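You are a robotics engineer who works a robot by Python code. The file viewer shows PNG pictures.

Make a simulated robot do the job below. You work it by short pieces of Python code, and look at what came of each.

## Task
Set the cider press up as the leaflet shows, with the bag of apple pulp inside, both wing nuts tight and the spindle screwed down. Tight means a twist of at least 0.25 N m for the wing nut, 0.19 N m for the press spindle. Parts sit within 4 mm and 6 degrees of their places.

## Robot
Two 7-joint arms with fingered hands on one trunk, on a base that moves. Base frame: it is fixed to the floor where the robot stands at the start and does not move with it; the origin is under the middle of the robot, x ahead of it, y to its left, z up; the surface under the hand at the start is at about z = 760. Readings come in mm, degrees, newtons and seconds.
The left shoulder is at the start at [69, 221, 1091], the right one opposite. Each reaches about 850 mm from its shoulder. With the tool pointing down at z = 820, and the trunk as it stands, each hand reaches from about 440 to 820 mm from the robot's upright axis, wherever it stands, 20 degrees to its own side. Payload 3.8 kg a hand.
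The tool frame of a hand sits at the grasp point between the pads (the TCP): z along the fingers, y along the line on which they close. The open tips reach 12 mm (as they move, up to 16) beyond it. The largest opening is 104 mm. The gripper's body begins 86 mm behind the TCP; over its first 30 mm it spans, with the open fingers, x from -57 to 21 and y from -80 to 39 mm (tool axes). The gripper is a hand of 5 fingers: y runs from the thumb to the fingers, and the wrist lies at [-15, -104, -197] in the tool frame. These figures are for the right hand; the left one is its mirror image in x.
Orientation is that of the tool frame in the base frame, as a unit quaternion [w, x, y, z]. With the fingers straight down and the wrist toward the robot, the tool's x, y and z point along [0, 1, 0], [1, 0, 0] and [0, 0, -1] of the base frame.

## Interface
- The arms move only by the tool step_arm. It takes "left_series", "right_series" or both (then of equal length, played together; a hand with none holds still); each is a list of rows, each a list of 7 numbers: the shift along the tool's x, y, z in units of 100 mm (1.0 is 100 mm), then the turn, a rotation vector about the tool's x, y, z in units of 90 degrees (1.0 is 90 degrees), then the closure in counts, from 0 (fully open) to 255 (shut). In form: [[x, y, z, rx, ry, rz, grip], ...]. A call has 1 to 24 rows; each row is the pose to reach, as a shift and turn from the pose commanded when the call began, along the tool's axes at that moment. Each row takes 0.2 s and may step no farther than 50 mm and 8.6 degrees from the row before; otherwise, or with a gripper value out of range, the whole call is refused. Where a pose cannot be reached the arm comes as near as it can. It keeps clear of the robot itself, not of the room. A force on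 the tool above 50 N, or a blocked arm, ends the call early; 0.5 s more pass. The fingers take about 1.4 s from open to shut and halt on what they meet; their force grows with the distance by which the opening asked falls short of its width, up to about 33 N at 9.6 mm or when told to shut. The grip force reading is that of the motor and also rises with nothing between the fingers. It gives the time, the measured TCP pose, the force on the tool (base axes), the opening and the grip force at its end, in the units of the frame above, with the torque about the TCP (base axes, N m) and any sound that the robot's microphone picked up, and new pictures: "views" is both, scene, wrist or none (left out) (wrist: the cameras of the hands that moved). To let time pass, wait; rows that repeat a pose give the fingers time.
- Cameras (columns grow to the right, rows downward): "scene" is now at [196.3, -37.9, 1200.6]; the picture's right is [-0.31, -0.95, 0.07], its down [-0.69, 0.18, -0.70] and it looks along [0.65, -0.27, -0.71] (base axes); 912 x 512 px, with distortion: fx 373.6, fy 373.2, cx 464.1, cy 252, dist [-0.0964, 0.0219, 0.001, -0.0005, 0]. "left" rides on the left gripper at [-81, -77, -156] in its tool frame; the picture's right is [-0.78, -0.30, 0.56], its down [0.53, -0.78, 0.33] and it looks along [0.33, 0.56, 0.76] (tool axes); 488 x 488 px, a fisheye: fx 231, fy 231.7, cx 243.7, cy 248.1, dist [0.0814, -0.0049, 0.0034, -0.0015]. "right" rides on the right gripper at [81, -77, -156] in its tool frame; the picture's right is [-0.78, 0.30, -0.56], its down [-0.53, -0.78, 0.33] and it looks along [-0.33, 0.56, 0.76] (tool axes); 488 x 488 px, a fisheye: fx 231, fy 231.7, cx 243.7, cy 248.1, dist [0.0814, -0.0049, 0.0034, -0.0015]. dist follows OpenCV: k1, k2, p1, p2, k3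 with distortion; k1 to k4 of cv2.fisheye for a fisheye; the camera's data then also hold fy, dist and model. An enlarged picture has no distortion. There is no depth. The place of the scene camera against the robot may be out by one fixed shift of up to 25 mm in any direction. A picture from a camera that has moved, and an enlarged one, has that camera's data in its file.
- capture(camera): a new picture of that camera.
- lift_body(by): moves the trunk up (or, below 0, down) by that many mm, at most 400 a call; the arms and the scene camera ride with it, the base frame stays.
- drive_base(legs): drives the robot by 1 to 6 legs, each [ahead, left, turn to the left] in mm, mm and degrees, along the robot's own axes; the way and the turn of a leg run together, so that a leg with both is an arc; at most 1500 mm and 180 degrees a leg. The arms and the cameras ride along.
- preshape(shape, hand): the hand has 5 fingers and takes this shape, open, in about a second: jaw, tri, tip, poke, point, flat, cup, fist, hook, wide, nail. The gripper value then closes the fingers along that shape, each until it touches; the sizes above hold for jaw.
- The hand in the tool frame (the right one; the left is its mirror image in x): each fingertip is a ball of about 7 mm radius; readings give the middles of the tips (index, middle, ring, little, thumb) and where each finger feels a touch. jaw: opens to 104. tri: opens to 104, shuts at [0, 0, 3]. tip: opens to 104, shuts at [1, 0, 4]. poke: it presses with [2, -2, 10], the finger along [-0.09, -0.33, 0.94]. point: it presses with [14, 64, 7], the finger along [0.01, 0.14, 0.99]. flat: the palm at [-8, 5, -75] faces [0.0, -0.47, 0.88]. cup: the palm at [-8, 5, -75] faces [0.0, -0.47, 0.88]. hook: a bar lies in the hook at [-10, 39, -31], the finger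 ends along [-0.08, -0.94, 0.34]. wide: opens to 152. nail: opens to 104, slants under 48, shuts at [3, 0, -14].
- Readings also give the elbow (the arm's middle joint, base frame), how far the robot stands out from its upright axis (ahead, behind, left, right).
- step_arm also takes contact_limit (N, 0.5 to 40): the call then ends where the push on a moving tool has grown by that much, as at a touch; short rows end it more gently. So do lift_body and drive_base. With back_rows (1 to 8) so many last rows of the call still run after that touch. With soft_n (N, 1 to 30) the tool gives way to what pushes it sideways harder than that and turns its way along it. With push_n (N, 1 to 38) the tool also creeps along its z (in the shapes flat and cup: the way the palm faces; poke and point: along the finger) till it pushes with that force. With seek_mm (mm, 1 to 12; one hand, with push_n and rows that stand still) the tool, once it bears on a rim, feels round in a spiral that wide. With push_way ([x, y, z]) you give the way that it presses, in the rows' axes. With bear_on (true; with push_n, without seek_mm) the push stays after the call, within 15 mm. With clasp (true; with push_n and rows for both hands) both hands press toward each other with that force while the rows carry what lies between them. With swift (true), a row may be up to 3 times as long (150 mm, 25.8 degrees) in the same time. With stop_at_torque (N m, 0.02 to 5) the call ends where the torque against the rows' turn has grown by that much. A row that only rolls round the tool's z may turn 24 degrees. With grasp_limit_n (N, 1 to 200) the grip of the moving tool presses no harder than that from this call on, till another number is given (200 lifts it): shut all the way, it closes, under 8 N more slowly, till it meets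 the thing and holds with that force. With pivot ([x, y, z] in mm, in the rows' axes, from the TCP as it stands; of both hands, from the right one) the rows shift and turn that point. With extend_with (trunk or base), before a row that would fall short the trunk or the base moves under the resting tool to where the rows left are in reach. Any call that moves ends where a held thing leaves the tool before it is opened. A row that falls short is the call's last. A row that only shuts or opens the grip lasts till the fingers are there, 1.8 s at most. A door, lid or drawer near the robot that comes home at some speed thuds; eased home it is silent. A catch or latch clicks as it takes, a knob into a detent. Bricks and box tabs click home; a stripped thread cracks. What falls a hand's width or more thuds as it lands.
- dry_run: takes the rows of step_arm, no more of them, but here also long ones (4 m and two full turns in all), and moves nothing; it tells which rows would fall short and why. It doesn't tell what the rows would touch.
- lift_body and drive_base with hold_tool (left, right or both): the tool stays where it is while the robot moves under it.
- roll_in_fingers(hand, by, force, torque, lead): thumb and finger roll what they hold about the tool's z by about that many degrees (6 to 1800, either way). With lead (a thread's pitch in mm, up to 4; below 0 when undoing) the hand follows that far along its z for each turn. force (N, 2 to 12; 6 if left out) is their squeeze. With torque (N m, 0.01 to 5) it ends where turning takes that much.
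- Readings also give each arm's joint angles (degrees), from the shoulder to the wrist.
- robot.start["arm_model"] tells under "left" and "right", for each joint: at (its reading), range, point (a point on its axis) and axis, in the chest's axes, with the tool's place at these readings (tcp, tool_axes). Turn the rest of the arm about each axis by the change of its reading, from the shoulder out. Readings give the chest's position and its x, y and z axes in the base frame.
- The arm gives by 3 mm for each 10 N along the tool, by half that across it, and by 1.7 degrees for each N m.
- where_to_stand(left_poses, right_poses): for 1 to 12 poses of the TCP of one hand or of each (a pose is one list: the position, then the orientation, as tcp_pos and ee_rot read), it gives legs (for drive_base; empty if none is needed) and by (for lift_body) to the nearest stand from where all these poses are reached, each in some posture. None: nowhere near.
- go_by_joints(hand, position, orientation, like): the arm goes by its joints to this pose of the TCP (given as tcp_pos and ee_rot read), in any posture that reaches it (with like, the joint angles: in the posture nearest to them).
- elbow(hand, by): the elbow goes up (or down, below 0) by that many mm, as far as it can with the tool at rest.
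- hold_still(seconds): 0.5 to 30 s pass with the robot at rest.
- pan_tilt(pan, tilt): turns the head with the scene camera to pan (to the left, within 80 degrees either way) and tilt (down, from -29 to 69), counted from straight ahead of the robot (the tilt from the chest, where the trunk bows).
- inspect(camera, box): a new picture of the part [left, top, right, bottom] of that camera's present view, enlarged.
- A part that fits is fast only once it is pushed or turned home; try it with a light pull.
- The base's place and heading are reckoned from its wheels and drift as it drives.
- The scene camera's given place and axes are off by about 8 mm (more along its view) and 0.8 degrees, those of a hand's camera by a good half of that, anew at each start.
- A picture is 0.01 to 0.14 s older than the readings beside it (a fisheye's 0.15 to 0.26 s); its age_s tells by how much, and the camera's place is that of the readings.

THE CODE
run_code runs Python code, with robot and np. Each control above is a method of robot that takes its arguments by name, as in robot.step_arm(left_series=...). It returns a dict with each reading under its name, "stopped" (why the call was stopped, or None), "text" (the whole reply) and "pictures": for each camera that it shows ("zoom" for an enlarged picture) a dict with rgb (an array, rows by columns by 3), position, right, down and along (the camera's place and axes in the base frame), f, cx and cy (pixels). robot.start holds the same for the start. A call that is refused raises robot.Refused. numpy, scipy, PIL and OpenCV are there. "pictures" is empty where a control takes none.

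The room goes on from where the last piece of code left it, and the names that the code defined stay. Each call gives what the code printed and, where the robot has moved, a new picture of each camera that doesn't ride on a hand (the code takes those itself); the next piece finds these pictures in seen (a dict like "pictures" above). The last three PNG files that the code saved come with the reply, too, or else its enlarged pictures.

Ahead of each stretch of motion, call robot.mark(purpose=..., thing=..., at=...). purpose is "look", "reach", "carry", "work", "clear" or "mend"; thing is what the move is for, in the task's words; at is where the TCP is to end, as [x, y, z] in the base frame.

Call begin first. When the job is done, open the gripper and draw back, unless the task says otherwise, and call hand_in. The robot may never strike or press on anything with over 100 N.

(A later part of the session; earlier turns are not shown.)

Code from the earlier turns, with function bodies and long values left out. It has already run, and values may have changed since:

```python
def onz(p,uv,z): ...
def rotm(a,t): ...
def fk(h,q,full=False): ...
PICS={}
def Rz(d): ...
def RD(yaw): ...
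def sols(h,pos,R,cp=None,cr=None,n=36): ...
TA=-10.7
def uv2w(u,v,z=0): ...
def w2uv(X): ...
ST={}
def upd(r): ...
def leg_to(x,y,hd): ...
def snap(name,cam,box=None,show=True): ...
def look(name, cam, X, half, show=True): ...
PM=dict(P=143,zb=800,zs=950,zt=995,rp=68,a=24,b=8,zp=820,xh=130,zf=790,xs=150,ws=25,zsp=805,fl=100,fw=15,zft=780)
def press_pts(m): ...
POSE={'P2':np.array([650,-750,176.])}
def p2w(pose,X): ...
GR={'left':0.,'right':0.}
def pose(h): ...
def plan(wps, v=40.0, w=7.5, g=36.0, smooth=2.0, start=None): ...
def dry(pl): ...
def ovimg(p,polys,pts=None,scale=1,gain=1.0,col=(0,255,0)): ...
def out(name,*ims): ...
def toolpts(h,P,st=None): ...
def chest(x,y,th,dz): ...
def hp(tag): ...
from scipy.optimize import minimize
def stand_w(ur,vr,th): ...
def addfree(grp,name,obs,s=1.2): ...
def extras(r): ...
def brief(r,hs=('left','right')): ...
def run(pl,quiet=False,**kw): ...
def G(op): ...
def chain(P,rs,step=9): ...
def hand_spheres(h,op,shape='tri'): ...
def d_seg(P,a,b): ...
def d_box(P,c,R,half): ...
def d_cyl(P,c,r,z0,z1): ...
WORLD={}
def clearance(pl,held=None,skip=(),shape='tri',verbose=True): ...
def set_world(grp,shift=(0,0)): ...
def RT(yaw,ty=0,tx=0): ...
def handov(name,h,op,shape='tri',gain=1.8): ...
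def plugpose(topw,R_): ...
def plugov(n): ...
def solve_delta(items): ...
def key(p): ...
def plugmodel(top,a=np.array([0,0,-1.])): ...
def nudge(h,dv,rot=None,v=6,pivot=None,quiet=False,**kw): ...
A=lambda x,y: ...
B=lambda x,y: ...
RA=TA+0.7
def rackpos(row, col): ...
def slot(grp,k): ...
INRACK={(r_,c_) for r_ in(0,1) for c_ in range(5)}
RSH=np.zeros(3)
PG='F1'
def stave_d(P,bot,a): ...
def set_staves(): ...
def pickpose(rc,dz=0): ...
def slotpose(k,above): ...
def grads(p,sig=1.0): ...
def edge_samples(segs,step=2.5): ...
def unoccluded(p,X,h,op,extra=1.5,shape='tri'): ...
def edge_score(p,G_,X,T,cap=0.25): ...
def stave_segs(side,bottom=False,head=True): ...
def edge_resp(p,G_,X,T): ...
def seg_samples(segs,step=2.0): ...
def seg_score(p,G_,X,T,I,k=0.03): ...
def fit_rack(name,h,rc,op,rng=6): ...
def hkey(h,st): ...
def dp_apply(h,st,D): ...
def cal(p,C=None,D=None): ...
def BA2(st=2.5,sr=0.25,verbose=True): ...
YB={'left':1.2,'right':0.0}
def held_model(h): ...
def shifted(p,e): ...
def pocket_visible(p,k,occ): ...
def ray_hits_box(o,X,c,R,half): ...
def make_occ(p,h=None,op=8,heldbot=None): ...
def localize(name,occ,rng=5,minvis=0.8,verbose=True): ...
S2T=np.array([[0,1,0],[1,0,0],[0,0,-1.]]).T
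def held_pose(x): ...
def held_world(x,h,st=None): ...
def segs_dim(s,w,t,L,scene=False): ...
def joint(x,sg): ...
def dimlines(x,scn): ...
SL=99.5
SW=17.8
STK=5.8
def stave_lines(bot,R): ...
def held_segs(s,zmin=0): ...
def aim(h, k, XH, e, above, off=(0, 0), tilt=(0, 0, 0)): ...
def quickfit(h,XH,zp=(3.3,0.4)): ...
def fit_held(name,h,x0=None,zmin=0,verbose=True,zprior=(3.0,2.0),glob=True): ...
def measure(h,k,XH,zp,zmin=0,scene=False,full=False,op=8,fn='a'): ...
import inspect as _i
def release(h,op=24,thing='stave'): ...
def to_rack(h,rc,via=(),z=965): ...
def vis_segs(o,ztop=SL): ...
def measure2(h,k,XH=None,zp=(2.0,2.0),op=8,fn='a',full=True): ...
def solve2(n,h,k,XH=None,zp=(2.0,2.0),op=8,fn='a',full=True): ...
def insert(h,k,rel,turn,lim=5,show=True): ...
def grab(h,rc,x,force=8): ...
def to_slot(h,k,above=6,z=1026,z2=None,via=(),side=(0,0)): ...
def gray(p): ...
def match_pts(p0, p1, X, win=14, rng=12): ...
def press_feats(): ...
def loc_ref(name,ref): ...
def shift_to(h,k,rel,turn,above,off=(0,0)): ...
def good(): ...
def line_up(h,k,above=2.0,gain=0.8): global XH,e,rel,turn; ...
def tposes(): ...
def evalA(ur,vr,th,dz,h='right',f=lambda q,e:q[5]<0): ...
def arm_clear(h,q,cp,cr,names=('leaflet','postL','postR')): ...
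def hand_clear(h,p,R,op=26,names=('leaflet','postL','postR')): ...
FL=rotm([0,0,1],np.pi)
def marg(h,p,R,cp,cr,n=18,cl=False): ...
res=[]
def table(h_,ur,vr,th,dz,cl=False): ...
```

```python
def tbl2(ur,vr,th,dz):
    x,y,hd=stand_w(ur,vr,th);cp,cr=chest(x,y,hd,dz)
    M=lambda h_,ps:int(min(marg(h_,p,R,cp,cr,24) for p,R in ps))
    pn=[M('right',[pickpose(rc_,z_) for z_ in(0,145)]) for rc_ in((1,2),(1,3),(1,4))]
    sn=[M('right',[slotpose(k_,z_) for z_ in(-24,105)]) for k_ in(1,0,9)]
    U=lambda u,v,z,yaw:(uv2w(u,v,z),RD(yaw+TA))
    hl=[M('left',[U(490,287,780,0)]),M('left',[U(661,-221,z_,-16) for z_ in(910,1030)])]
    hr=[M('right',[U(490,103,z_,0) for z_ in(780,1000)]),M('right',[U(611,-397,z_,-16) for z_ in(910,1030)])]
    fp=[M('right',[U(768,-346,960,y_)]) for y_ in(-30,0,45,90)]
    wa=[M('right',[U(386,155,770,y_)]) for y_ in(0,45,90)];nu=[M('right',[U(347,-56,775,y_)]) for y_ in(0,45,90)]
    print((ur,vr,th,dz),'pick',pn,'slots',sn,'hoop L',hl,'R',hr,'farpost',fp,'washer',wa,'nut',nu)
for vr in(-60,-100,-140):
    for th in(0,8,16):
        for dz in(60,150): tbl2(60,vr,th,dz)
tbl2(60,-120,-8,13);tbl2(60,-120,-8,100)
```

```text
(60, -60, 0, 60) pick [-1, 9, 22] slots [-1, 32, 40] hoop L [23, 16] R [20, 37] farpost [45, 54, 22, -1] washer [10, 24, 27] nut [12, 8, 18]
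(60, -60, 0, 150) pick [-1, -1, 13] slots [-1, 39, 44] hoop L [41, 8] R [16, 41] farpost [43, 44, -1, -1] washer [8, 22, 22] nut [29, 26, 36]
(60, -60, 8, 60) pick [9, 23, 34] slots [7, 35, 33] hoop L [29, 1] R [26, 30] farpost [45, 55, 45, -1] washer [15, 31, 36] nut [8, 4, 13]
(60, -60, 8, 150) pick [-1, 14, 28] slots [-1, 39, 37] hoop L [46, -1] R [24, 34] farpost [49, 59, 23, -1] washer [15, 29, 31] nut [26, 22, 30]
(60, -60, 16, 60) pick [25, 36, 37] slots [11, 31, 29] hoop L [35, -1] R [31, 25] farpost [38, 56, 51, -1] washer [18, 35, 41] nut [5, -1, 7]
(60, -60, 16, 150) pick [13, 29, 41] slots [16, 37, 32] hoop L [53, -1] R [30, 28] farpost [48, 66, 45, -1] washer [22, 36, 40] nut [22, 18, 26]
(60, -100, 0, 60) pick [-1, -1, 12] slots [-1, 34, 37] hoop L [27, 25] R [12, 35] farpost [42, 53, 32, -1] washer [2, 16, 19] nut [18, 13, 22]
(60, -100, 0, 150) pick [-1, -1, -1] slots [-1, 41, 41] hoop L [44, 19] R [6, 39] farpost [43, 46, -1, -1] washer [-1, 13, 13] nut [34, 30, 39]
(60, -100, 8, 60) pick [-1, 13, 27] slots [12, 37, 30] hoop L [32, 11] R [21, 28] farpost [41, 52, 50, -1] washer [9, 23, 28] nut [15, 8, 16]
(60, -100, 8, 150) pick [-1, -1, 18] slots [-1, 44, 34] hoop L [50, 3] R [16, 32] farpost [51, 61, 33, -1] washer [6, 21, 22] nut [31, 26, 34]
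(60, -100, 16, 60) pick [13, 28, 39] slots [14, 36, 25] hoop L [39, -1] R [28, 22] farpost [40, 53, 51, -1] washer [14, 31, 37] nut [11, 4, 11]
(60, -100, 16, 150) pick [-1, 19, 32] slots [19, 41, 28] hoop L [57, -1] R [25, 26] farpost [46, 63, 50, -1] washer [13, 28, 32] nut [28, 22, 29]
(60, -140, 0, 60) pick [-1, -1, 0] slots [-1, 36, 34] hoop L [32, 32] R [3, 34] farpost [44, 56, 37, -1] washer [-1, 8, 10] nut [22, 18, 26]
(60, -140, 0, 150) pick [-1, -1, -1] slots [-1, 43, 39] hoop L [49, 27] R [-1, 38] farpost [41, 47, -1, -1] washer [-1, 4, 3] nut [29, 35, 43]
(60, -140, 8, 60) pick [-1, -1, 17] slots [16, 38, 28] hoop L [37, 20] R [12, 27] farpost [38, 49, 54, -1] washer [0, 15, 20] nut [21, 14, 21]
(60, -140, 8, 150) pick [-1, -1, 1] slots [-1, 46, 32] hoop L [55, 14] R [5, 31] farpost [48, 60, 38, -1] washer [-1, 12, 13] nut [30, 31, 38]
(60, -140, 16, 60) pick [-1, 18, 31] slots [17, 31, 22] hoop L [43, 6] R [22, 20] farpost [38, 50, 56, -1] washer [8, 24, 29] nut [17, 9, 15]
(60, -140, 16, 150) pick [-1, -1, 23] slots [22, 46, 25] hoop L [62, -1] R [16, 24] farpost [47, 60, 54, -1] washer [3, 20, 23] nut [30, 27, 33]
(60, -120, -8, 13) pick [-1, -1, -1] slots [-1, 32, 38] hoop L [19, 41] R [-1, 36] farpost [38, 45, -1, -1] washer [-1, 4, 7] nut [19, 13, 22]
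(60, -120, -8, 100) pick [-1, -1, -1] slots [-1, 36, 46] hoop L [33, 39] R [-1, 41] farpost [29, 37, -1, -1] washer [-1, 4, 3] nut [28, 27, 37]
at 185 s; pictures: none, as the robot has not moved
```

```python
for s in[(60,-160,-30,150),(60,-160,-35,150),(60,-130,-35,150),(60,-180,-30,120),(60,-180,-35,180),(60,-140,-40,170)]: table('left',*s,cl=True)
x,y,hd=stand_w(60,-160,-33);cp,cr=chest(x,y,hd,150)
for rc_ in((0,2),(0,4)):
    for q,el,m in sols('left',pickpose(rc_)[0],RD(RA+180),cp,cr,24):
        if q[5]<0: print(rc_,np.round(q).astype(int),np.round(w2uv(cp+cr@el)),round(m),round(arm_clear('left',q,cp,cr)))
r_=snap('Rpark','right',None,False);l_=snap('Lnow','left',None,False);out('a',ovimg(r_,[],scale=1.4),ovimg(l_,[],scale=1.4))
```

```text
left (60, -160, -30, 150) pickrev [16, 17, 16] picknorm [37, 34, 30, 28, 22, 16] slotrev {4: 25, 3: 40, 2: 53, 1: 54, 8: 17} slotnorm {2: -1, 1: -1, 0: -1, 9: 21, 8: 30}
left (60, -160, -35, 150) pickrev [18, 18, 18] picknorm [37, 32, 27, 25, 20, 13] slotrev {4: 22, 3: 38, 2: 53, 1: 55, 8: 17} slotnorm {2: -1, 1: -1, 0: -1, 9: 21, 8: 25}
left (60, -130, -35, 150) pickrev [18, 19, 17] picknorm [34, 29, 26, 24, 17, 12] slotrev {4: 25, 3: 39, 2: 52, 1: 57, 8: 16} slotnorm {2: -1, 1: -1, 0: -1, 9: 21, 8: 29}
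left (60, -180, -30, 120) pickrev [14, 15, 15] picknorm [35, 33, 30, 27, 23, 15] slotrev {4: 24, 3: 38, 2: 50, 1: 58, 8: 16} slotnorm {2: -1, 1: -1, 0: 7, 9: 20, 8: 28}
left (60, -180, -35, 180) pickrev [19, 20, 21] picknorm [37, 33, 30, 27, 24, 15] slotrev {4: 21, 3: 36, 2: 55, 1: 58, 8: 20} slotnorm {2: -1, 1: -1, 0: 10, 9: 19, 8: 26}
left (60, -140, -40, 170) pickrev [20, 21, 21] picknorm [35, 29, 25, 23, 17, 11] slotrev {4: 19, 3: 34, 2: 54, 1: 57, 8: 21} slotnorm {2: -1, 1: -1, 0: -1, 9: 18, 8: 24}
(0, 2) [  38   73  -48   61   94 -108 -163] [ 414.  198. 1178.] 7 45
(0, 2) [  65   76  -88   61  107 -101 -164] [ 426.  195. 1210.] 8 45
(0, 2) [  94   73 -128   61  120  -95 -167] [ 439.  183. 1239.] 5 45
(0, 2) [ 103   29  143   61 -156  -82  155] [ 493.   11. 1276.] 4 45
(0, 2) [  97   23  133   61 -142  -85  149] [ 493.  -16. 1255.] 14 44
(0, 2) [  91   18  123   61 -129  -90  144] [ 489.  -37. 1229.] 24 44
(0, 2) [  83   15  112   61 -116  -96  140] [ 482.  -51. 1198.] 19 44
(0, 2) [  75   12  102   61 -103 -103  138] [ 472.  -56. 1166.] 12 44
(0, 2) [  67   11   91   61  -90 -110  137] [ 460.  -53. 1134.] 5 44
(0, 4) [  44   64  -50   66   93 -109 -148] [ 433.  163. 1156.] 6 38
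(0, 4) [  64   68  -80   66  106 -102 -150] [ 445.  163. 1192.] 13 38
(0, 4) [  86   67 -113   66  118  -95 -153] [ 457.  153. 1226.] 19 38
(0, 4) [ 102   62 -140   66  131  -88 -157] [ 468.  134. 1257.] 7 38
(0, 4) [ 102   14  141   66 -144  -83  160] [ 482.  -68. 1279.] 6 38
(0, 4) [  96    7  130   66 -131  -88  155] [ 474.  -94. 1253.] 17 38
(0, 4) [  89    3  118   66 -118  -95  150] [ 465. -113. 1222.] 20 38
(0, 4) [  81   -1  106   66 -106 -102  147] [ 453. -122. 1188.] 13 38
(0, 4) [  73   -2   94   66  -93 -109  146] [ 441. -122. 1152.] 6 38
at 185 s; pictures: a.png
```

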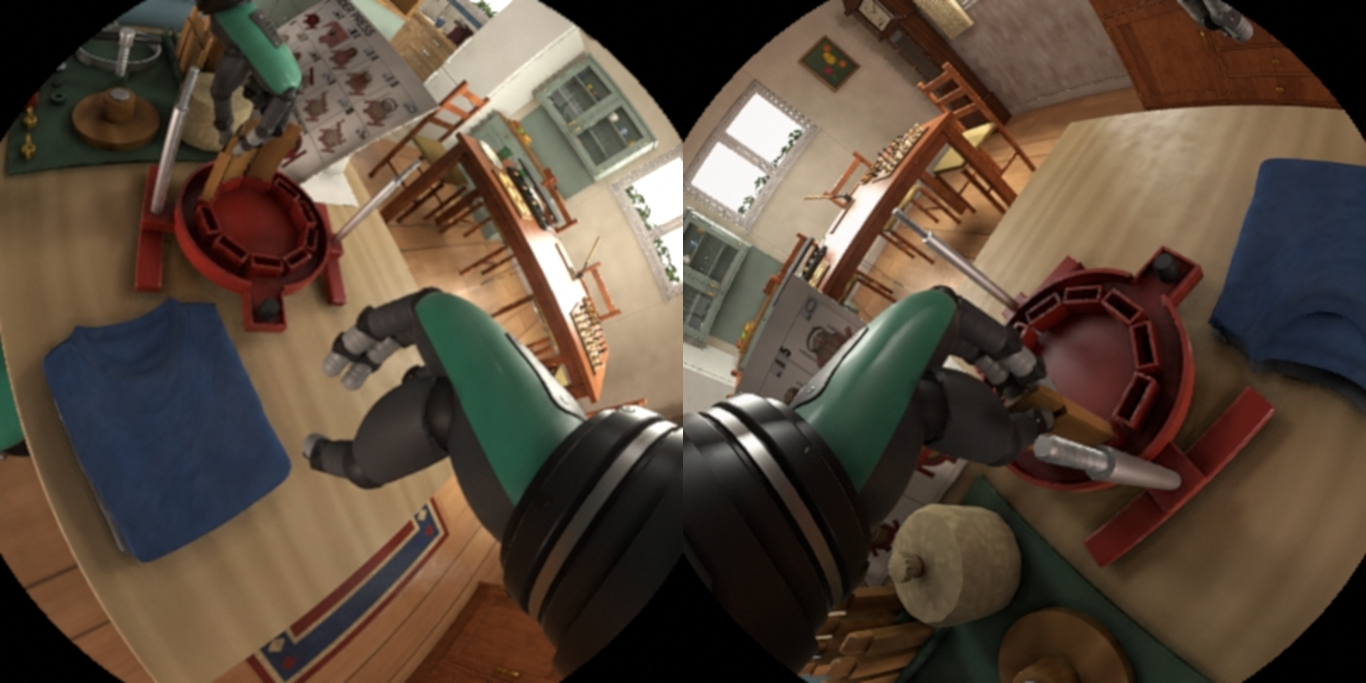

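```python
def tbl3(ur,vr,th,dz):
    x,y,hd=stand_w(ur,vr,th);cp,cr=chest(x,y,hd,dz)
    def M(ps): return int(min(max([s[2] for s in sols('left',p,R,cp,cr,72) if s[0][5]<0 and s[0][2]<10],default=-1) for p,R in ps))
    pr=[M([(pickpose(rc_,z_)[0],RD(RA+180)) for z_ in(0,145)]) for rc_ in((0,2),(0,3),(0,4))]
    pn=[M([pickpose(rc_,z_) for z_ in(0,145)]) for rc_ in((1,1),(1,2))]
    sr=[M([(slotpose(k_,z_)[0],slotpose(k_,z_)[1]@FL) for z_ in(-24,105)]) for k_ in(4,3,2)]
    sn=[M([slotpose(k_,z_) for z_ in(-24,105)]) for k_ in(9,8)]
    return min(pr+pn+sr+sn),(ur,vr,th,dz),pr,pn,sr,sn
L=[tbl3(60,vr,th,dz) for vr in(-200,-160,-120,-80,-40) for th in(-25,-32,-39,-46) for dz in(90,140,190)]
for l in sorted(L,key=lambda a:-a[0])[:14]: print(l)
```

```text
(19, (60, -40, -46, 190), [20, 24, 22], [19, 21], [24, 39, 54], [22, 29])
(16, (60, -80, -39, 190), [16, 19, 16], [26, 26], [26, 41, 51], [22, 30])
(15, (60, -80, -39, 140), [15, 18, 19], [22, 23], [22, 37, 52], [20, 30])
(15, (60, -80, -46, 190), [16, 21, 24], [15, 20], [25, 38, 54], [21, 28])
(14, (60, -40, -46, 140), [18, 21, 20], [14, 19], [22, 36, 50], [18, 28])
(12, (60, -80, -39, 90), [12, 15, 15], [21, 22], [21, 35, 48], [19, 27])
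(12, (60, -40, -39, 90), [14, 15, 12], [23, 20], [21, 35, 49], [18, 28])
(12, (60, -40, -39, 140), [18, 19, 12], [24, 22], [23, 38, 46], [20, 30])
(12, (60, -40, -46, 90), [15, 16, 16], [12, 18], [18, 32, 48], [16, 25])
(11, (60, -120, -39, 140), [11, 15, 20], [19, 24], [22, 38, 51], [20, 28])
(11, (60, -120, -39, 190), [11, 17, 18], [23, 27], [25, 39, 56], [21, 30])
(11, (60, -120, -46, 190), [11, 18, 22], [13, 17], [24, 37, 54], [20, 28])
(11, (60, -80, -32, 140), [13, 14, 11], [30, 27], [25, 39, 42], [18, 32])
(10, (60, -120, -32, 140), [11, 14, 10], [31, 29], [25, 39, 51], [21, 31])
at 185 s; pictures: none, as the robot has not moved
```

```python
for n,p in PICS.items():
    if p['cam']=='scene' and abs(p['f']-373.6)<1: print(n,p['st']['time_s'],p['st'].get('robot x, y, heading'),p['st'].get('head pan, tilt'),p['st'].get('stands out'))
print([ (n,p['st']['time_s']) for n,p in PICS.items() if p['cam']!='scene' and abs(p['f']-231)<1])
```

```text
S2 7.4 [-72.4, -597.0, -4.0] [0.0, 29.9] [606.0, 322.0, 350.0, 539.0]
c0 143.5 [37.4, -135.2, -18.3] [8.1, 42.0] [707.0, 327.0, 317.0, 563.0]
Traceback (most recent call last):
  File "code148", line 3, in <module>
    print([ (n,p['st']['time_s']) for n,p in PICS.items() if p['cam']!='scene' and abs(p['f']-231)<1])
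               ~^^^^^^
KeyError: 'st'
at 185 s; pictures: none, as the robot has not moved
```

```python
for n,p in PICS.items():
    if p['f']<380: print(n,p['cam'],round(p['f']),p.get('st',{}).get('time_s'),np.round(p['position']),np.round(p['along'],2))
print(robot.start['pictures'].keys())
```

```text
L0b left 230 None [ 452.  -65. 1216.] [ 0.56  0.33 -0.76]
R0a right 236 None [ 307. -274. 1197.] [ 0.56 -0.33 -0.76]
L0c left 301 None [ 452.  -65. 1216.] [ 0.56  0.33 -0.76]
R0c right 229 None [ 307. -274. 1197.] [ 0.56 -0.33 -0.76]
R0d right 219 None [ 307. -274. 1197.] [ 0.56 -0.33 -0.76]
L0d left 289 None [ 452.  -65. 1216.] [ 0.56  0.33 -0.76]
R0e right 254 None [ 307. -274. 1197.] [ 0.56 -0.33 -0.76]
L2 left 231 7.4 [ 373. -695. 1217.] [ 0.58  0.29 -0.76]
R2 right 231 7.4 [ 214. -895. 1199.] [ 0.53 -0.37 -0.76]
S2 scene 374 7.4 [ 133. -613. 1207.] [ 0.74 -0.05 -0.67]
L3 left 231 13.4 [ 599. -685. 1206.] [ 0.49  0.42 -0.77]
R3 right 231 13.4 [ 535. -808. 1205.] [ 0.64 -0.12 -0.76]
R3u right 292 13.4 [ 535. -808. 1205.] [ 0.64 -0.12 -0.76]
L8 left 231 21.1 [ 602. -682. 1149.] [ 0.49  0.43 -0.76]
R8 right 231 21.1 [ 540. -810. 1150.] [ 0.64 -0.12 -0.76]
L8c left 242 21.1 [ 602. -682. 1149.] [ 0.49  0.43 -0.76]
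L9 left 231 29.8 [ 544. -424. 1033.] [ 0.85 -0.41 -0.34]
R9 right 231 29.8 [  500. -1006.  1032.] [ 0.88  0.34 -0.34]
R9l right 289 29.8 [  500. -1006.  1032.] [ 0.88  0.34 -0.34]
L17 left 231 105.7 [ 574.   49. 1187.] [ 0.61  0.22 -0.76]
R17 right 231 105.7 [ 297.  -64. 1218.] [ 0.61  0.07 -0.79]
L17b left 361 105.7 [ 574.   49. 1187.] [ 0.61  0.22 -0.76]
c0 scene 374 143.5 [ 213. -178. 1204.] [ 0.6  -0.09 -0.8 ]
c0l left 231 143.5 [ 580. -242. 1092.] [-0.03 -0.69 -0.72]
Rpark right 231 184.8 [ 299. -616. 1135.] [ 0.64 -0.01 -0.76]
Lnow left 231 184.8 [ 397. -369. 1065.] [ 0.67 -0.17 -0.73]
dict_keys(['scene', 'right', 'left'])
at 185 s; pictures: none, as the robot has not moved
```

```python
P0=robot.start['pictures'];out('a',ovimg(P0['left'],[],scale=1.4,gain=1.3),ovimg(P0['right'],[],scale=1.4,gain=1.3));out('b',ovimg(PICS['L17'],[],scale=1.4,gain=1.3),ovimg(PICS['R17'],[],scale=1.4,gain=1.3))
s=PICS['c0']
for uvp in[(293,483),(293,500),(100,490),(0,495),(150,505)]:
    print(uvp,[np.round(w2uv(onz(s,np.array(uvp,float),z))) for z in(700,400,0)])
out('c',ovimg(s,[],scale=1.5,gain=1.4))
```

```text
(293, 483) [array([278.,  85., 700.]), array([300., 216., 400.]), array([329., 391.,   0.])]
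(293, 500) [array([260.,  80., 700.]), array([271., 209., 400.]), array([286., 380.,   0.])]
(100, 490) [array([259., 334., 700.]), array([269., 613., 400.]), array([282., 985.,   0.])]
(0, 495) [array([252., 460., 700.]), array([258., 815., 400.]), array([ 266., 1288.,    0.])]
(150, 505) [array([246., 259., 700.]), array([249., 494., 400.]), array([252., 807.,   0.])]
at 185 s; pictures: a.png, b.png, c.png
```

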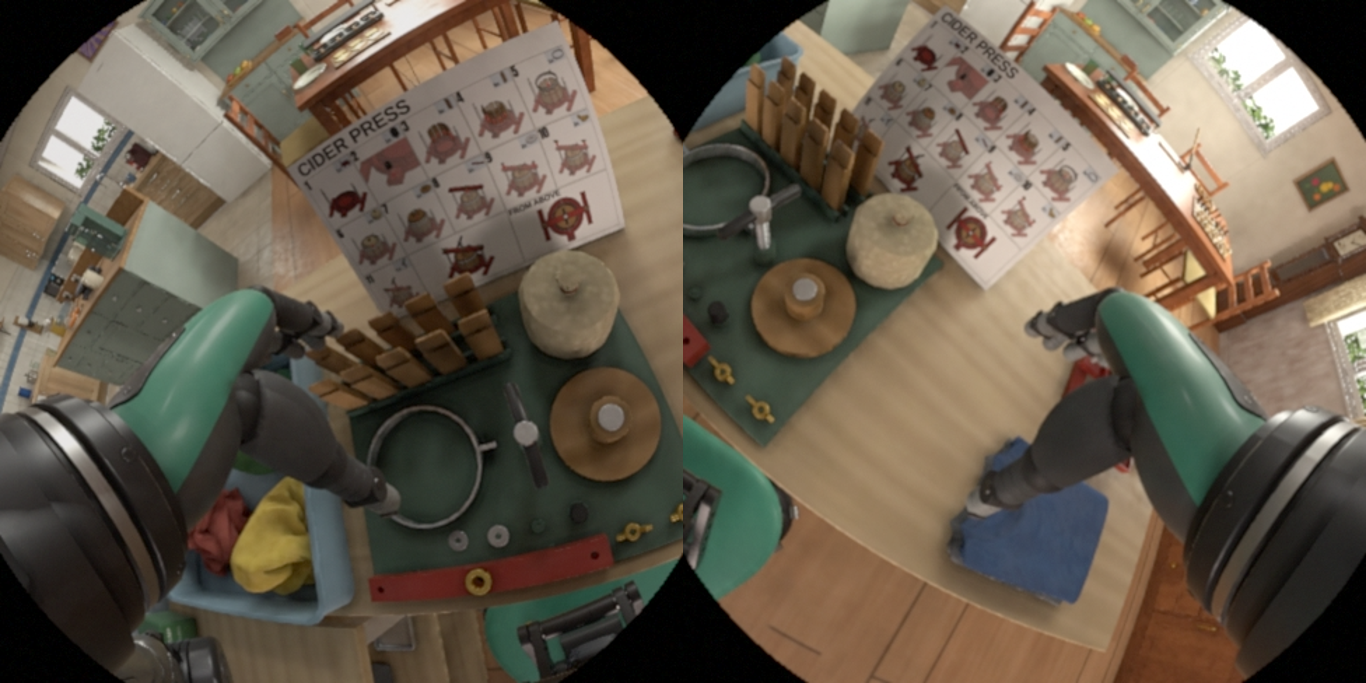

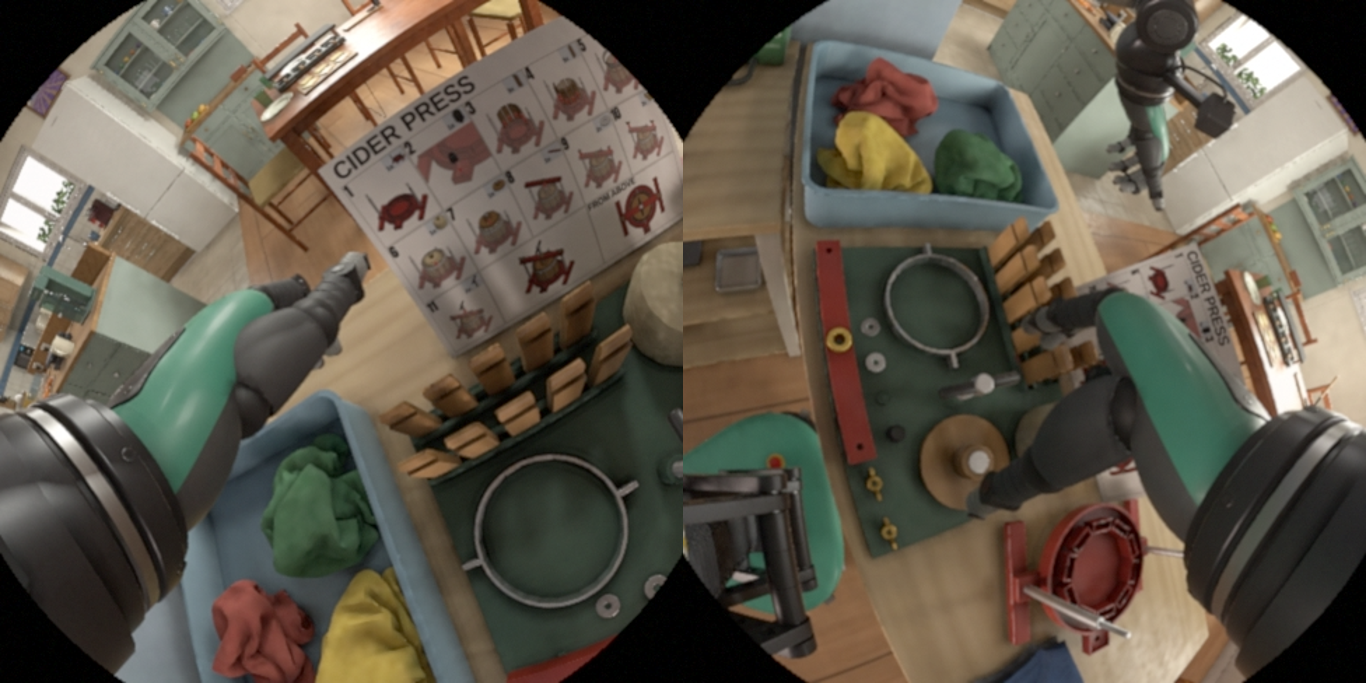

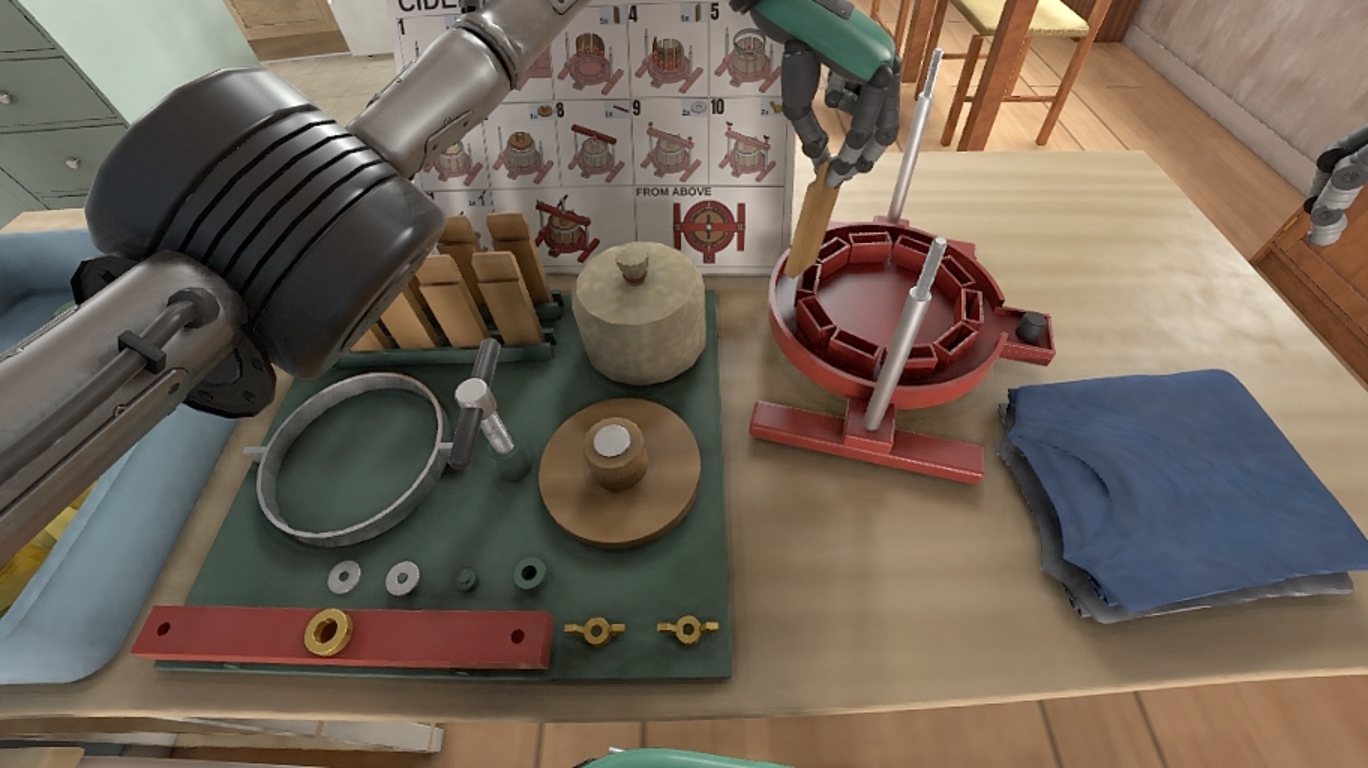

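```python
release('left')
r=run(plan([{'left':(pose('left')[0]+[0,0,35],pose('left')[1],G(30))}],v=25,smooth=1),quiet=True)
LST=(60,-85,-40)
robot.mark(purpose='reach',thing='stave',at=list(pickpose((0,2))[0]))
r=upd(robot.lift_body(by=147));brief(r)
assert pose('left')[0][2]>1060
r=upd(robot.drive_base(legs=[leg_to(*stand_w(*LST))]));brief(r);print(ST['robot x, y, heading'],stand_w(*LST))
r=upd(robot.pan_tilt(pan=40,tilt=44))
```

```text
t=189.9 stopped=None
 left: [ 517.6 -372.  1091.8] yaw -43.1 z[ 0.04 -0.05 -1.  ] F[0.3, 0.7, 0.0] T[-0.01, 0.0, -0.03] open 29.8 gf 0.1 q[ 61   8 -50  93  31 -88  32] elb[ 378    3 1120]
 right: [ 407.2 -647.6 1124.9] yaw 29.5 z[-0.01  0.   -1.  ] F[-0.2, 0.4, -0.2] T[0.05, 0.0, 0.01] open 35.1 gf 0.0 q[ 66  69 -46  85 101 -78 -36] elb[  19 -643 1226]
t=192.2 stopped=None
 left: [ 321.4 -552.9 1094.8] yaw -75.4 z[ 0.01 -0.07 -1.  ] F[-0.4, -0.9, 0.2] T[0.03, 0.01, -0.01] open 29.8 gf 0.1 q[ 61   8 -50  93  31 -88  32] elb[ 403 -161 1128]
 right: [  80.1 -725.6 1125.9] yaw -2.8 z[-0.    0.01 -1.  ] F[0.0, 0.4, 0.5] T[0.01, 0.0, 0.01] open 35.1 gf 0.0 q[ 66  69 -46  85 101 -78 -36] elb[-245 -514 1226]
[37.7, -98.5, -51.0] [ 43.18 -94.66 -50.7 ]
at 194 s; pictures: scene
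```

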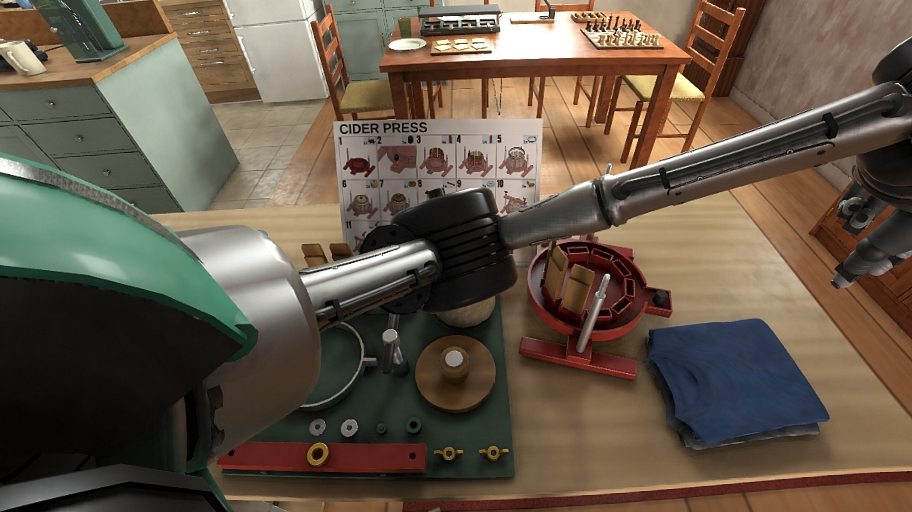

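```python
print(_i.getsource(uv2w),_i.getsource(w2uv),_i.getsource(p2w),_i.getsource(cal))
look('S51','scene',[*POSE[PG][:2],840],190,False)
e=localize('S51',make_occ(cal(PICS['S51']),'left',30),rng=8)
ps=shifted(cal(PICS['S51']),e);d=press_pts(PM)
out('a',ovimg(ps,[p2w(POSE[PG],np.array([d[f'p{k_}{m}'] for m in('om','op','ip','im','om')])) for k_ in range(10)],pts=p2w(POSE[PG],np.array([d[n] for n in d if n[:2] in('sp','ff','fb','to','sh')])),scale=1.5,gain=1.4))
```

```text
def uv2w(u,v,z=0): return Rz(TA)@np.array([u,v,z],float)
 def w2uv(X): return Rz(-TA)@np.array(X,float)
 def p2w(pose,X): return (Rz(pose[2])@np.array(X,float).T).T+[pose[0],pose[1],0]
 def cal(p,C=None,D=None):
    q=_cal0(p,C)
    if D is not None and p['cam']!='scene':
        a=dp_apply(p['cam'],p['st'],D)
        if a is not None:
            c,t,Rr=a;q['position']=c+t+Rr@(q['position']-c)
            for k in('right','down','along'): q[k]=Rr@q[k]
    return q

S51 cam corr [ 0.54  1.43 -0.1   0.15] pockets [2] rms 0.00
at 194 s; pictures: a.png
```

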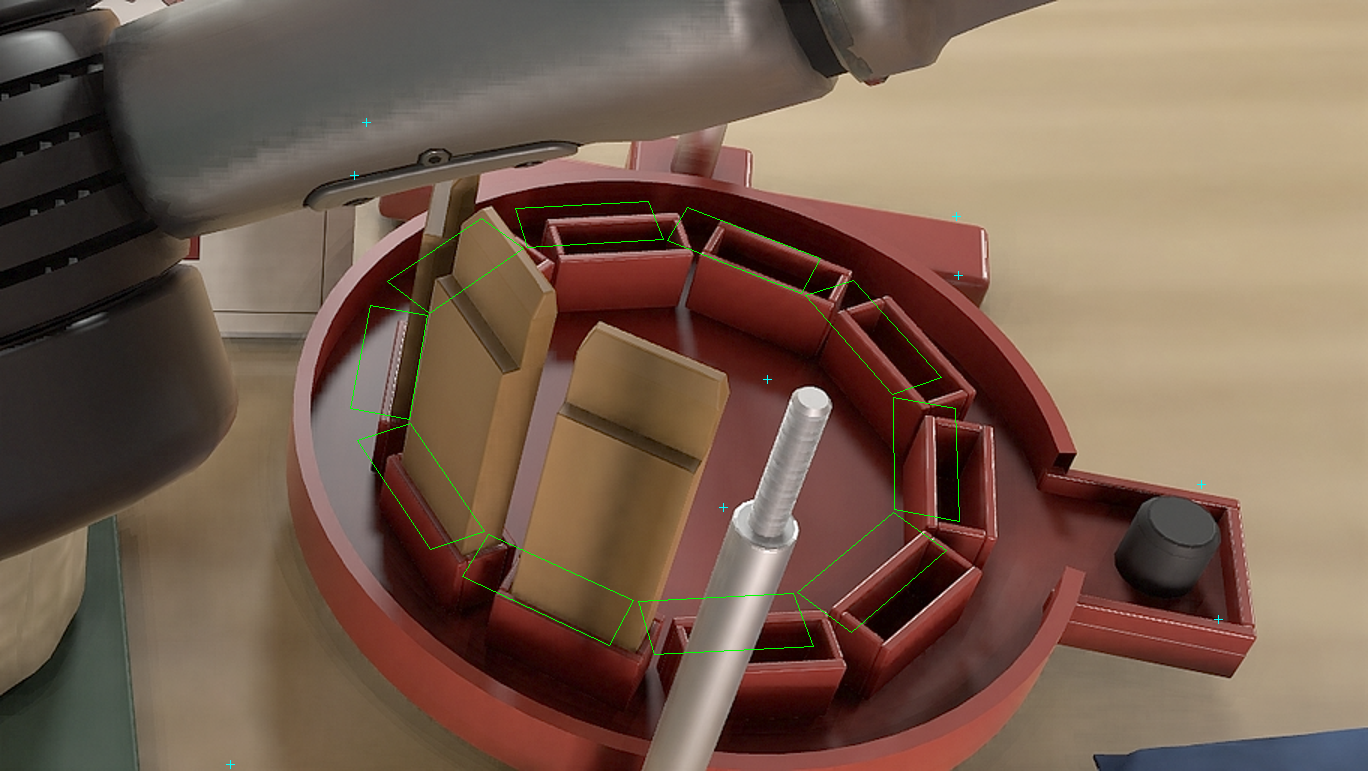

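```python
TOFF=np.zeros(3)
def uv2w(u,v,z=0): return Rz(TA)@np.array([u,v,z],float)+TOFF
def w2uv(X): return Rz(-TA)@(np.array(X,float)-TOFF)
def redrift(e,name,cam):
    # e: correction that the camera needs to match the model; move the model the other way instead
    global TA,TOFF,RA,PG
    c=cam['position'];T=lambda X:c+Rz(-e[3])@(X-c-np.r_[e[:2],0])
    po=POSE[PG];POSE[name]=np.r_[T(np.r_[po[:2],0])[:2],po[2]-e[3]];PG=name
    TOFF=T(TOFF);TOFF[2]=0;TA-=e[3];RA-=e[3];set_world(PG);set_staves();print('press',POSE[PG],'table',w2uv(np.r_[POSE[PG][:2],0]),'TA',TA,TOFF)
p0=cal(PICS['S51']);top=onz(p0,np.array([811,402])/1.5,PM['zt']);d0=p2w(POSE[PG],press_pts(PM)['topL'])-top;print(d0)
redrift(np.r_[d0[:2],0,0],'L0',p0)
e=localize('S51',make_occ(p0,'left',30),rng=5);redrift(e,'L1',p0)
e=localize('S51',make_occ(p0,'left',30),rng=2)
ps=shifted(p0,e)
out('a',ovimg(ps,[p2w(POSE[PG],np.array([d[f'p{k_}{m}'] for m in('om','op','ip','im','om')])) for k_ in range(10)],pts=p2w(POSE[PG],np.array([d[n] for n in d if n[:2] in('sp','ff','fb','to','sh')])),scale=1.5,gain=1.4))
```

```text
[8.67 8.   0.  ]
press [ 558.64 -429.22 -116.33] table [ 635.65 -308.57    0.  ] TA -10.7 [-8.67 -8.    0.  ]
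S51 cam corr [-2.65 -0.99  0.93  0.37] pockets [0, 1, 2, 3, 9] rms 0.41
press [ 559.42 -430.81 -116.71] table [ 635.65 -308.57    0.  ] TA -11.072373076285883 [-5.13 -5.92  0.  ]
S51 cam corr [-4.05 -0.69  3.61  0.3 ] pockets [0, 1, 2, 3, 9] rms 0.12
at 194 s; pictures: a.png
```

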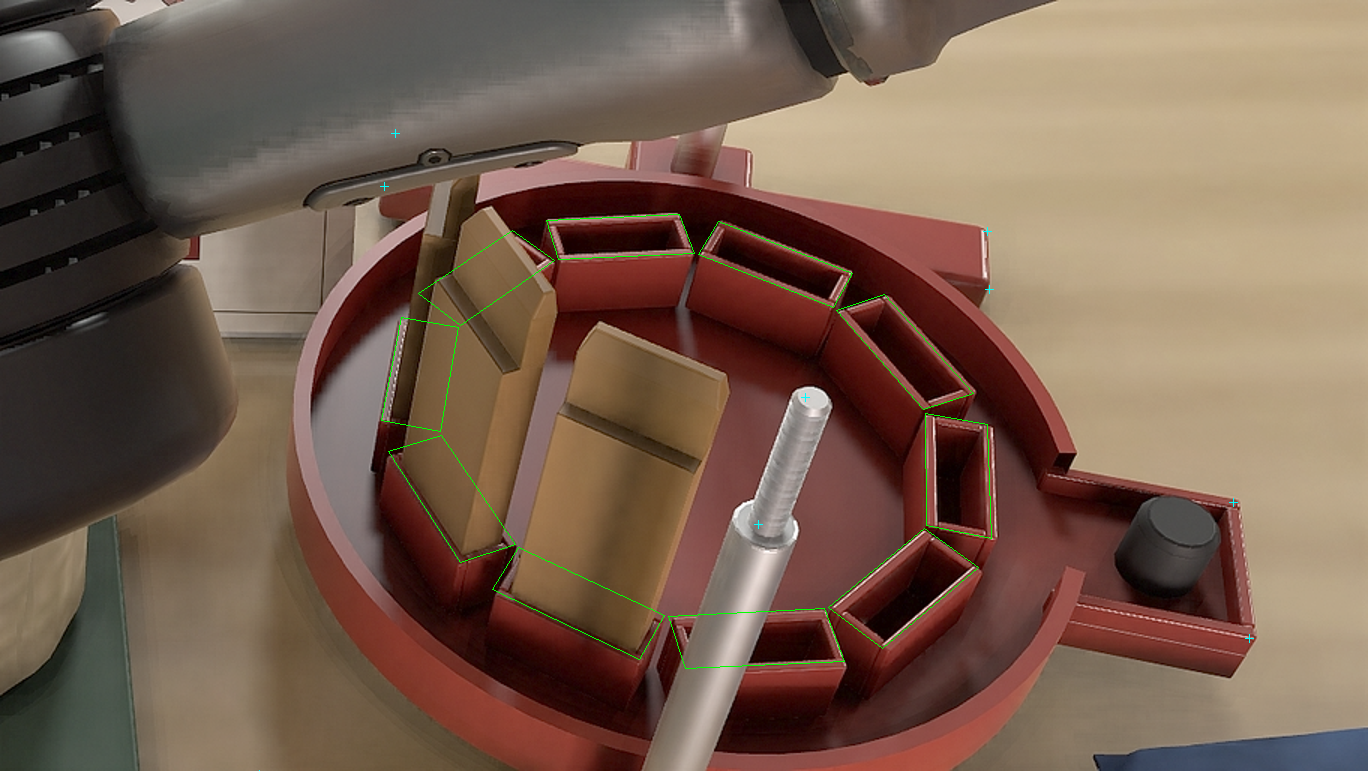

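```python
SREF=ps
def gen_segs(o,zmin=0,top=True):
    w=SW;t=STK;S=[];sy=1 if o[1]>0 else -1;side=abs(o[1])>w+8;sx=1 if o[0]>0 else -1;z0=zmin+1;zm=(zmin+SL)/2
    V=lambda x,y,a,b:[((x,y,a),(x,y,b))]
    for y in(w,-w): S+=V(sx*t,y,z0,zm)+V(sx*t,y,zm,SL)
    if side: S+=V(-sx*t,sy*w,z0,zm)+V(-sx*t,sy*w,zm,SL)+[((-t,sy*w,SL),(-1.2,sy*w,SL))]+V(-1.2,sy*w,SL,SL+16)+V(t,sy*w,SL,SL+16)
    if zmin==0:
        S+=[((sx*t,w,0),(sx*t,0,0)),((sx*t,0,0),(sx*t,-w,0))]
        if side: S+=[((-t,sy*w,0),(t,sy*w,0))]
    if sx<0: S+=[((-t,sy*w,SL),(-t,0,SL)),((-1.2,sy*w,SL),(-1.2,0,SL))]
    elif top: S+=[((t,16,SL+25),(t,-16,SL+25)),((3.5,16,SL+25),(3.5,-16,SL+25))]+V(t,-sy*w,SL,SL+16)
    return S
def rack_occ(p,X,skip):
    ok=np.ones(len(X),bool)
    for rc_ in INRACK:
        if rc_!=skip: ok&=~ray_hits_box(p['position'],X,rackpos(*rc_)+[0,0,62],Rz(RA),np.array([8,20,64.]))
    return ok
def fit_rack(name,h,rc,op,rng=7):
    p=cal(PICS[name]);bot=rackpos(*rc)+RSH;R=Rz(RA)
    P,T,I=seg_samples(gen_segs((p['position']-bot)@R,25));X=bot+P@R.T;T=T@R.T;ok=unoccluded(p,X,h,op,4)&rack_occ(p,X,rc);X=X[ok];T=T[ok];I=I[ok]
    G2=grads(p,2.0);G1=grads(p,1.0);g=np.arange(-rng,rng+.01,0.7)
    sc=sorted([(seg_score(p,G2,X+[a,b,c],T,I,0.015),a,b,c) for a in g for b in g for c in(-2,2,6)],reverse=True);res=[]
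    f=lambda x:-seg_score(p,G1,bot+(X-bot)@Rz(x[3]).T+x[:3],T,I)+1e-3*(x[2]-2)**2+5e-3*x[3]**2
    for s0 in sc[:5]:
        x0=np.array([*s0[1:],0.]);res.append(minimize(f,x0,method='Nelder-Mead',options=dict(initial_simplex=np.r_[[x0],x0+np.diag([.5,.5,1.5,.7])],xatol=.02,fatol=1e-5)))
    s=min(res,key=lambda s:s.fun)
    print('rack fit',s.x,'score %.3f'%-s.fun,'(coarse %.3f, median %.3f)'%(sc[0][0],np.median([a[0] for a in sc])),len(X))
    return s.x,ovimg(p,stave_lines(bot+s.x[:3],Rz(RA+s.x[3])),gain=1.3)
def to_rack(h,rc,via=(),z=945,rev=False,up=32):
    p,R=pose(h);pp,Rp=pickpose(rc,36);Rp=RD(RA+180*rev);pp=pp+Rp@[0,YB[h],0]
    w=([{h:(p+[0,0,up],R,G(30)),'v':30}] if up else [])+[{h:(v_[0],v_[1],G(30))} for v_ in via]+[{h:(np.r_[pp[:2],z],Rp,G(30))},{h:(pp,Rp,G(30)),'v':25}]
    pl=plan(w,v=46,w=8.1,smooth=1.5);cl=clearance(pl);rr=dry({h:pl[h]+[(pp-[0,0,40],Rp,G(30))]})
    return pl,pp,cl,'every row is in reach' in rr['text']
h='left';rc=(0,2)
pl,pp,cl,ok=to_rack(h,rc,via=[(uv2w(530,-170,1070),RD(-130))],z=960,rev=True,up=0)
```

```text
clear: l-rack 18@18[ -1 -22   3] | l-leaflet 54@18[  15 -104 -197] | l-postL 76@7[ 9 22  3] | l-spindle 89@18[ 42  32 -40] | l-bag 129@12[ -1 -22   3]
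19 rows; every row is in reach
left fingertips at the last pose, as now bent (base frame): [[606.0, 39.0, 870.0], [603.0, 21.0, 870.0], [629.0, 0.0, 929.0], [628.0, -11.0, 936.0], [649.0, 22.0, 871.0]]
at 194 s; pictures: scene
```

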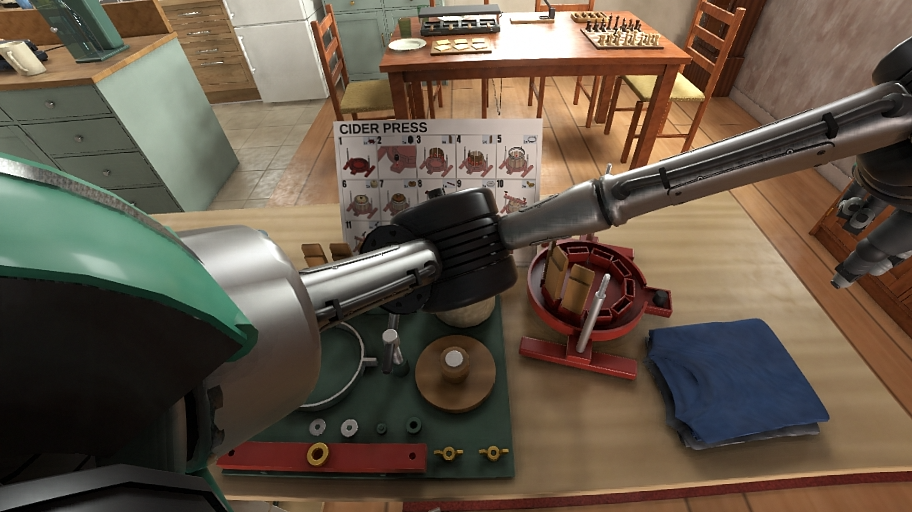

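```python
robot.mark(purpose='reach',thing='stave',at=list(pickpose(rc)[0]))
r=run(pl)
look('Lr4',h,rackpos(*rc)+[0,0,95],55,False)
x,im=fit_rack('Lr4',h,rc,30)
out('a',im,ovimg(snap('t','left',None,False),[],gain=1.3))
```

```text
t=197.5 stopped=None
 left: [624.6  26.7 914. ] yaw 170.0 z[-0.  0. -1.] F[-0.1, 0.5, 0.8] T[0.03, -0.01, -0.03] open 29.8 gf 0.0 q[   9   77  -17   77   99 -109 -148] elb[ 467  176 1192]
rack fit [5.31 8.03 6.53 0.1 ] score 0.665 (coarse 0.691, median 0.349) 125
at 198 s; pictures: scene, a.png
```

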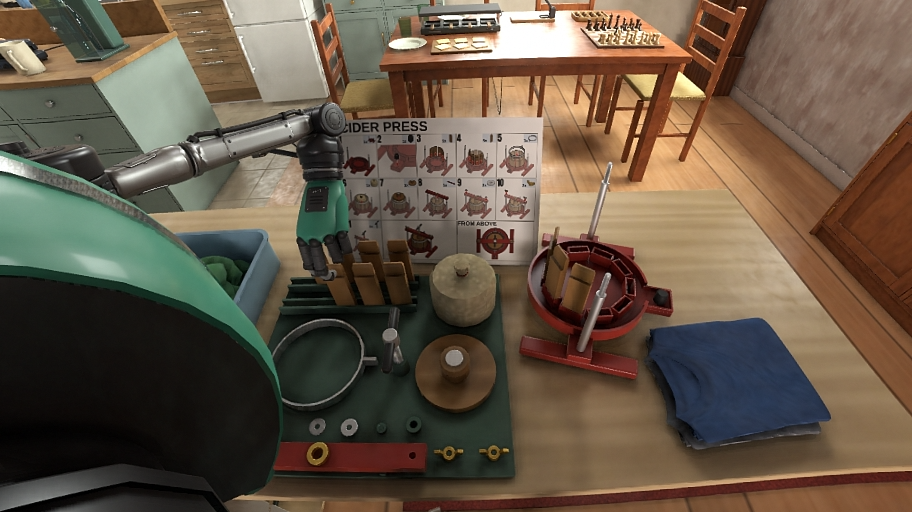

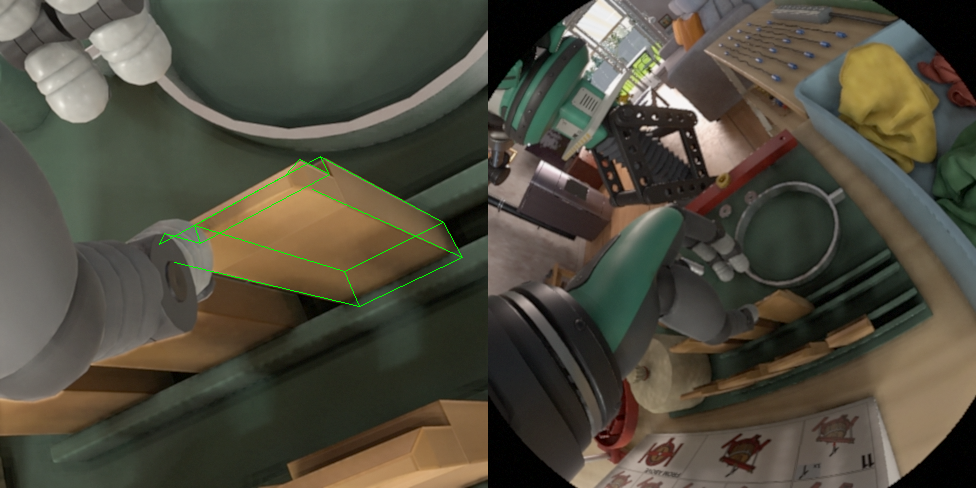

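```python
q=look('S52','scene',rackpos(*rc)+[0,0,110],110,False);pq=cal(q)
L=stave_lines(rackpos(*rc)+x[:3],Rz(RA));L0=sum([stave_lines(rackpos(*r_),Rz(RA)) for r_ in((0,3),(0,4))],[])
f=np.array(ST['left_fingertips']);im1=ovimg(pq,L+L0,pts=toolpts('left',f,ST),gain=1.4)
look('Lr4b',h,rackpos(*rc)+x[:3]+[0,0,105],36,False)
out('a',ovimg(cal(PICS['Lr4b']),L,gain=1.3),im1)
```

```text
at 198 s; pictures: a.png
```

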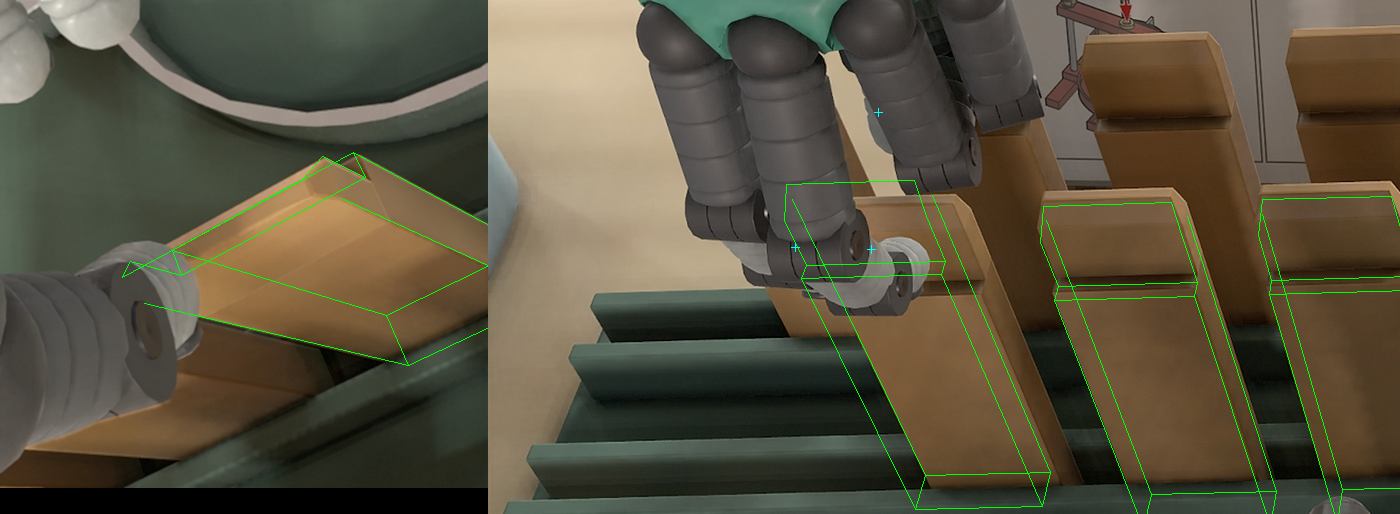

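```python
def grab(h,rc,x,force=8,rev=False):
    p,R=pickpose(rc);R=RD(RA+180*rev);tgt=p+x[:3]*[1,1,0.9]+R@[0,YB[h],0]
    p0=pose(h)[0]
    run(plan([{h:(np.r_[tgt[:2],p0[2]-8],R,G(27)),'v':10},{h:(tgt,R,G(22))}],v=15,smooth=1),quiet=True)
    r=upd(robot.step_arm(**{h+'_series':[[0,0,0,0,0,0,255]]},views='none',grasp_limit_n=force));GR[h]=255
    f=ST[h+'_fingertips'];print('t',ST['time_s'],'gf',ST[h+'_grip_force'],f[0],f[1],f[4],ST.get(h+'_touch'),ST[h+'_force'])
    INRACK.discard(rc);set_staves();return tgt
grab(h,rc,x,rev=True)
q=look('S53','scene',rackpos(*rc)+[0,0,110],110,False);look('Lz',h,rackpos(*rc)+x[:3]+[0,0,85],55,False)
out('a',ovimg(cal(PICS['Lz']),[],gain=1.3),ovimg(q,[],gain=1.4))
print(S2T)
```

```text
t 200.1 gf 7.8 [-9.4, 7.0, 3.2] [9.1, 6.9, 3.8] [0.0, -10.8, 2.8] [[-10.0, 2.4, 4.4], [8.7, 2.0, 3.6], None, None, [-0.1, -4.7, 2.9]] [0.4, 0.0, 0.1]
[[ 0.  1.  0.]
 [ 1.  0.  0.]
 [ 0.  0. -1.]]
at 200 s; pictures: scene, a.png
```

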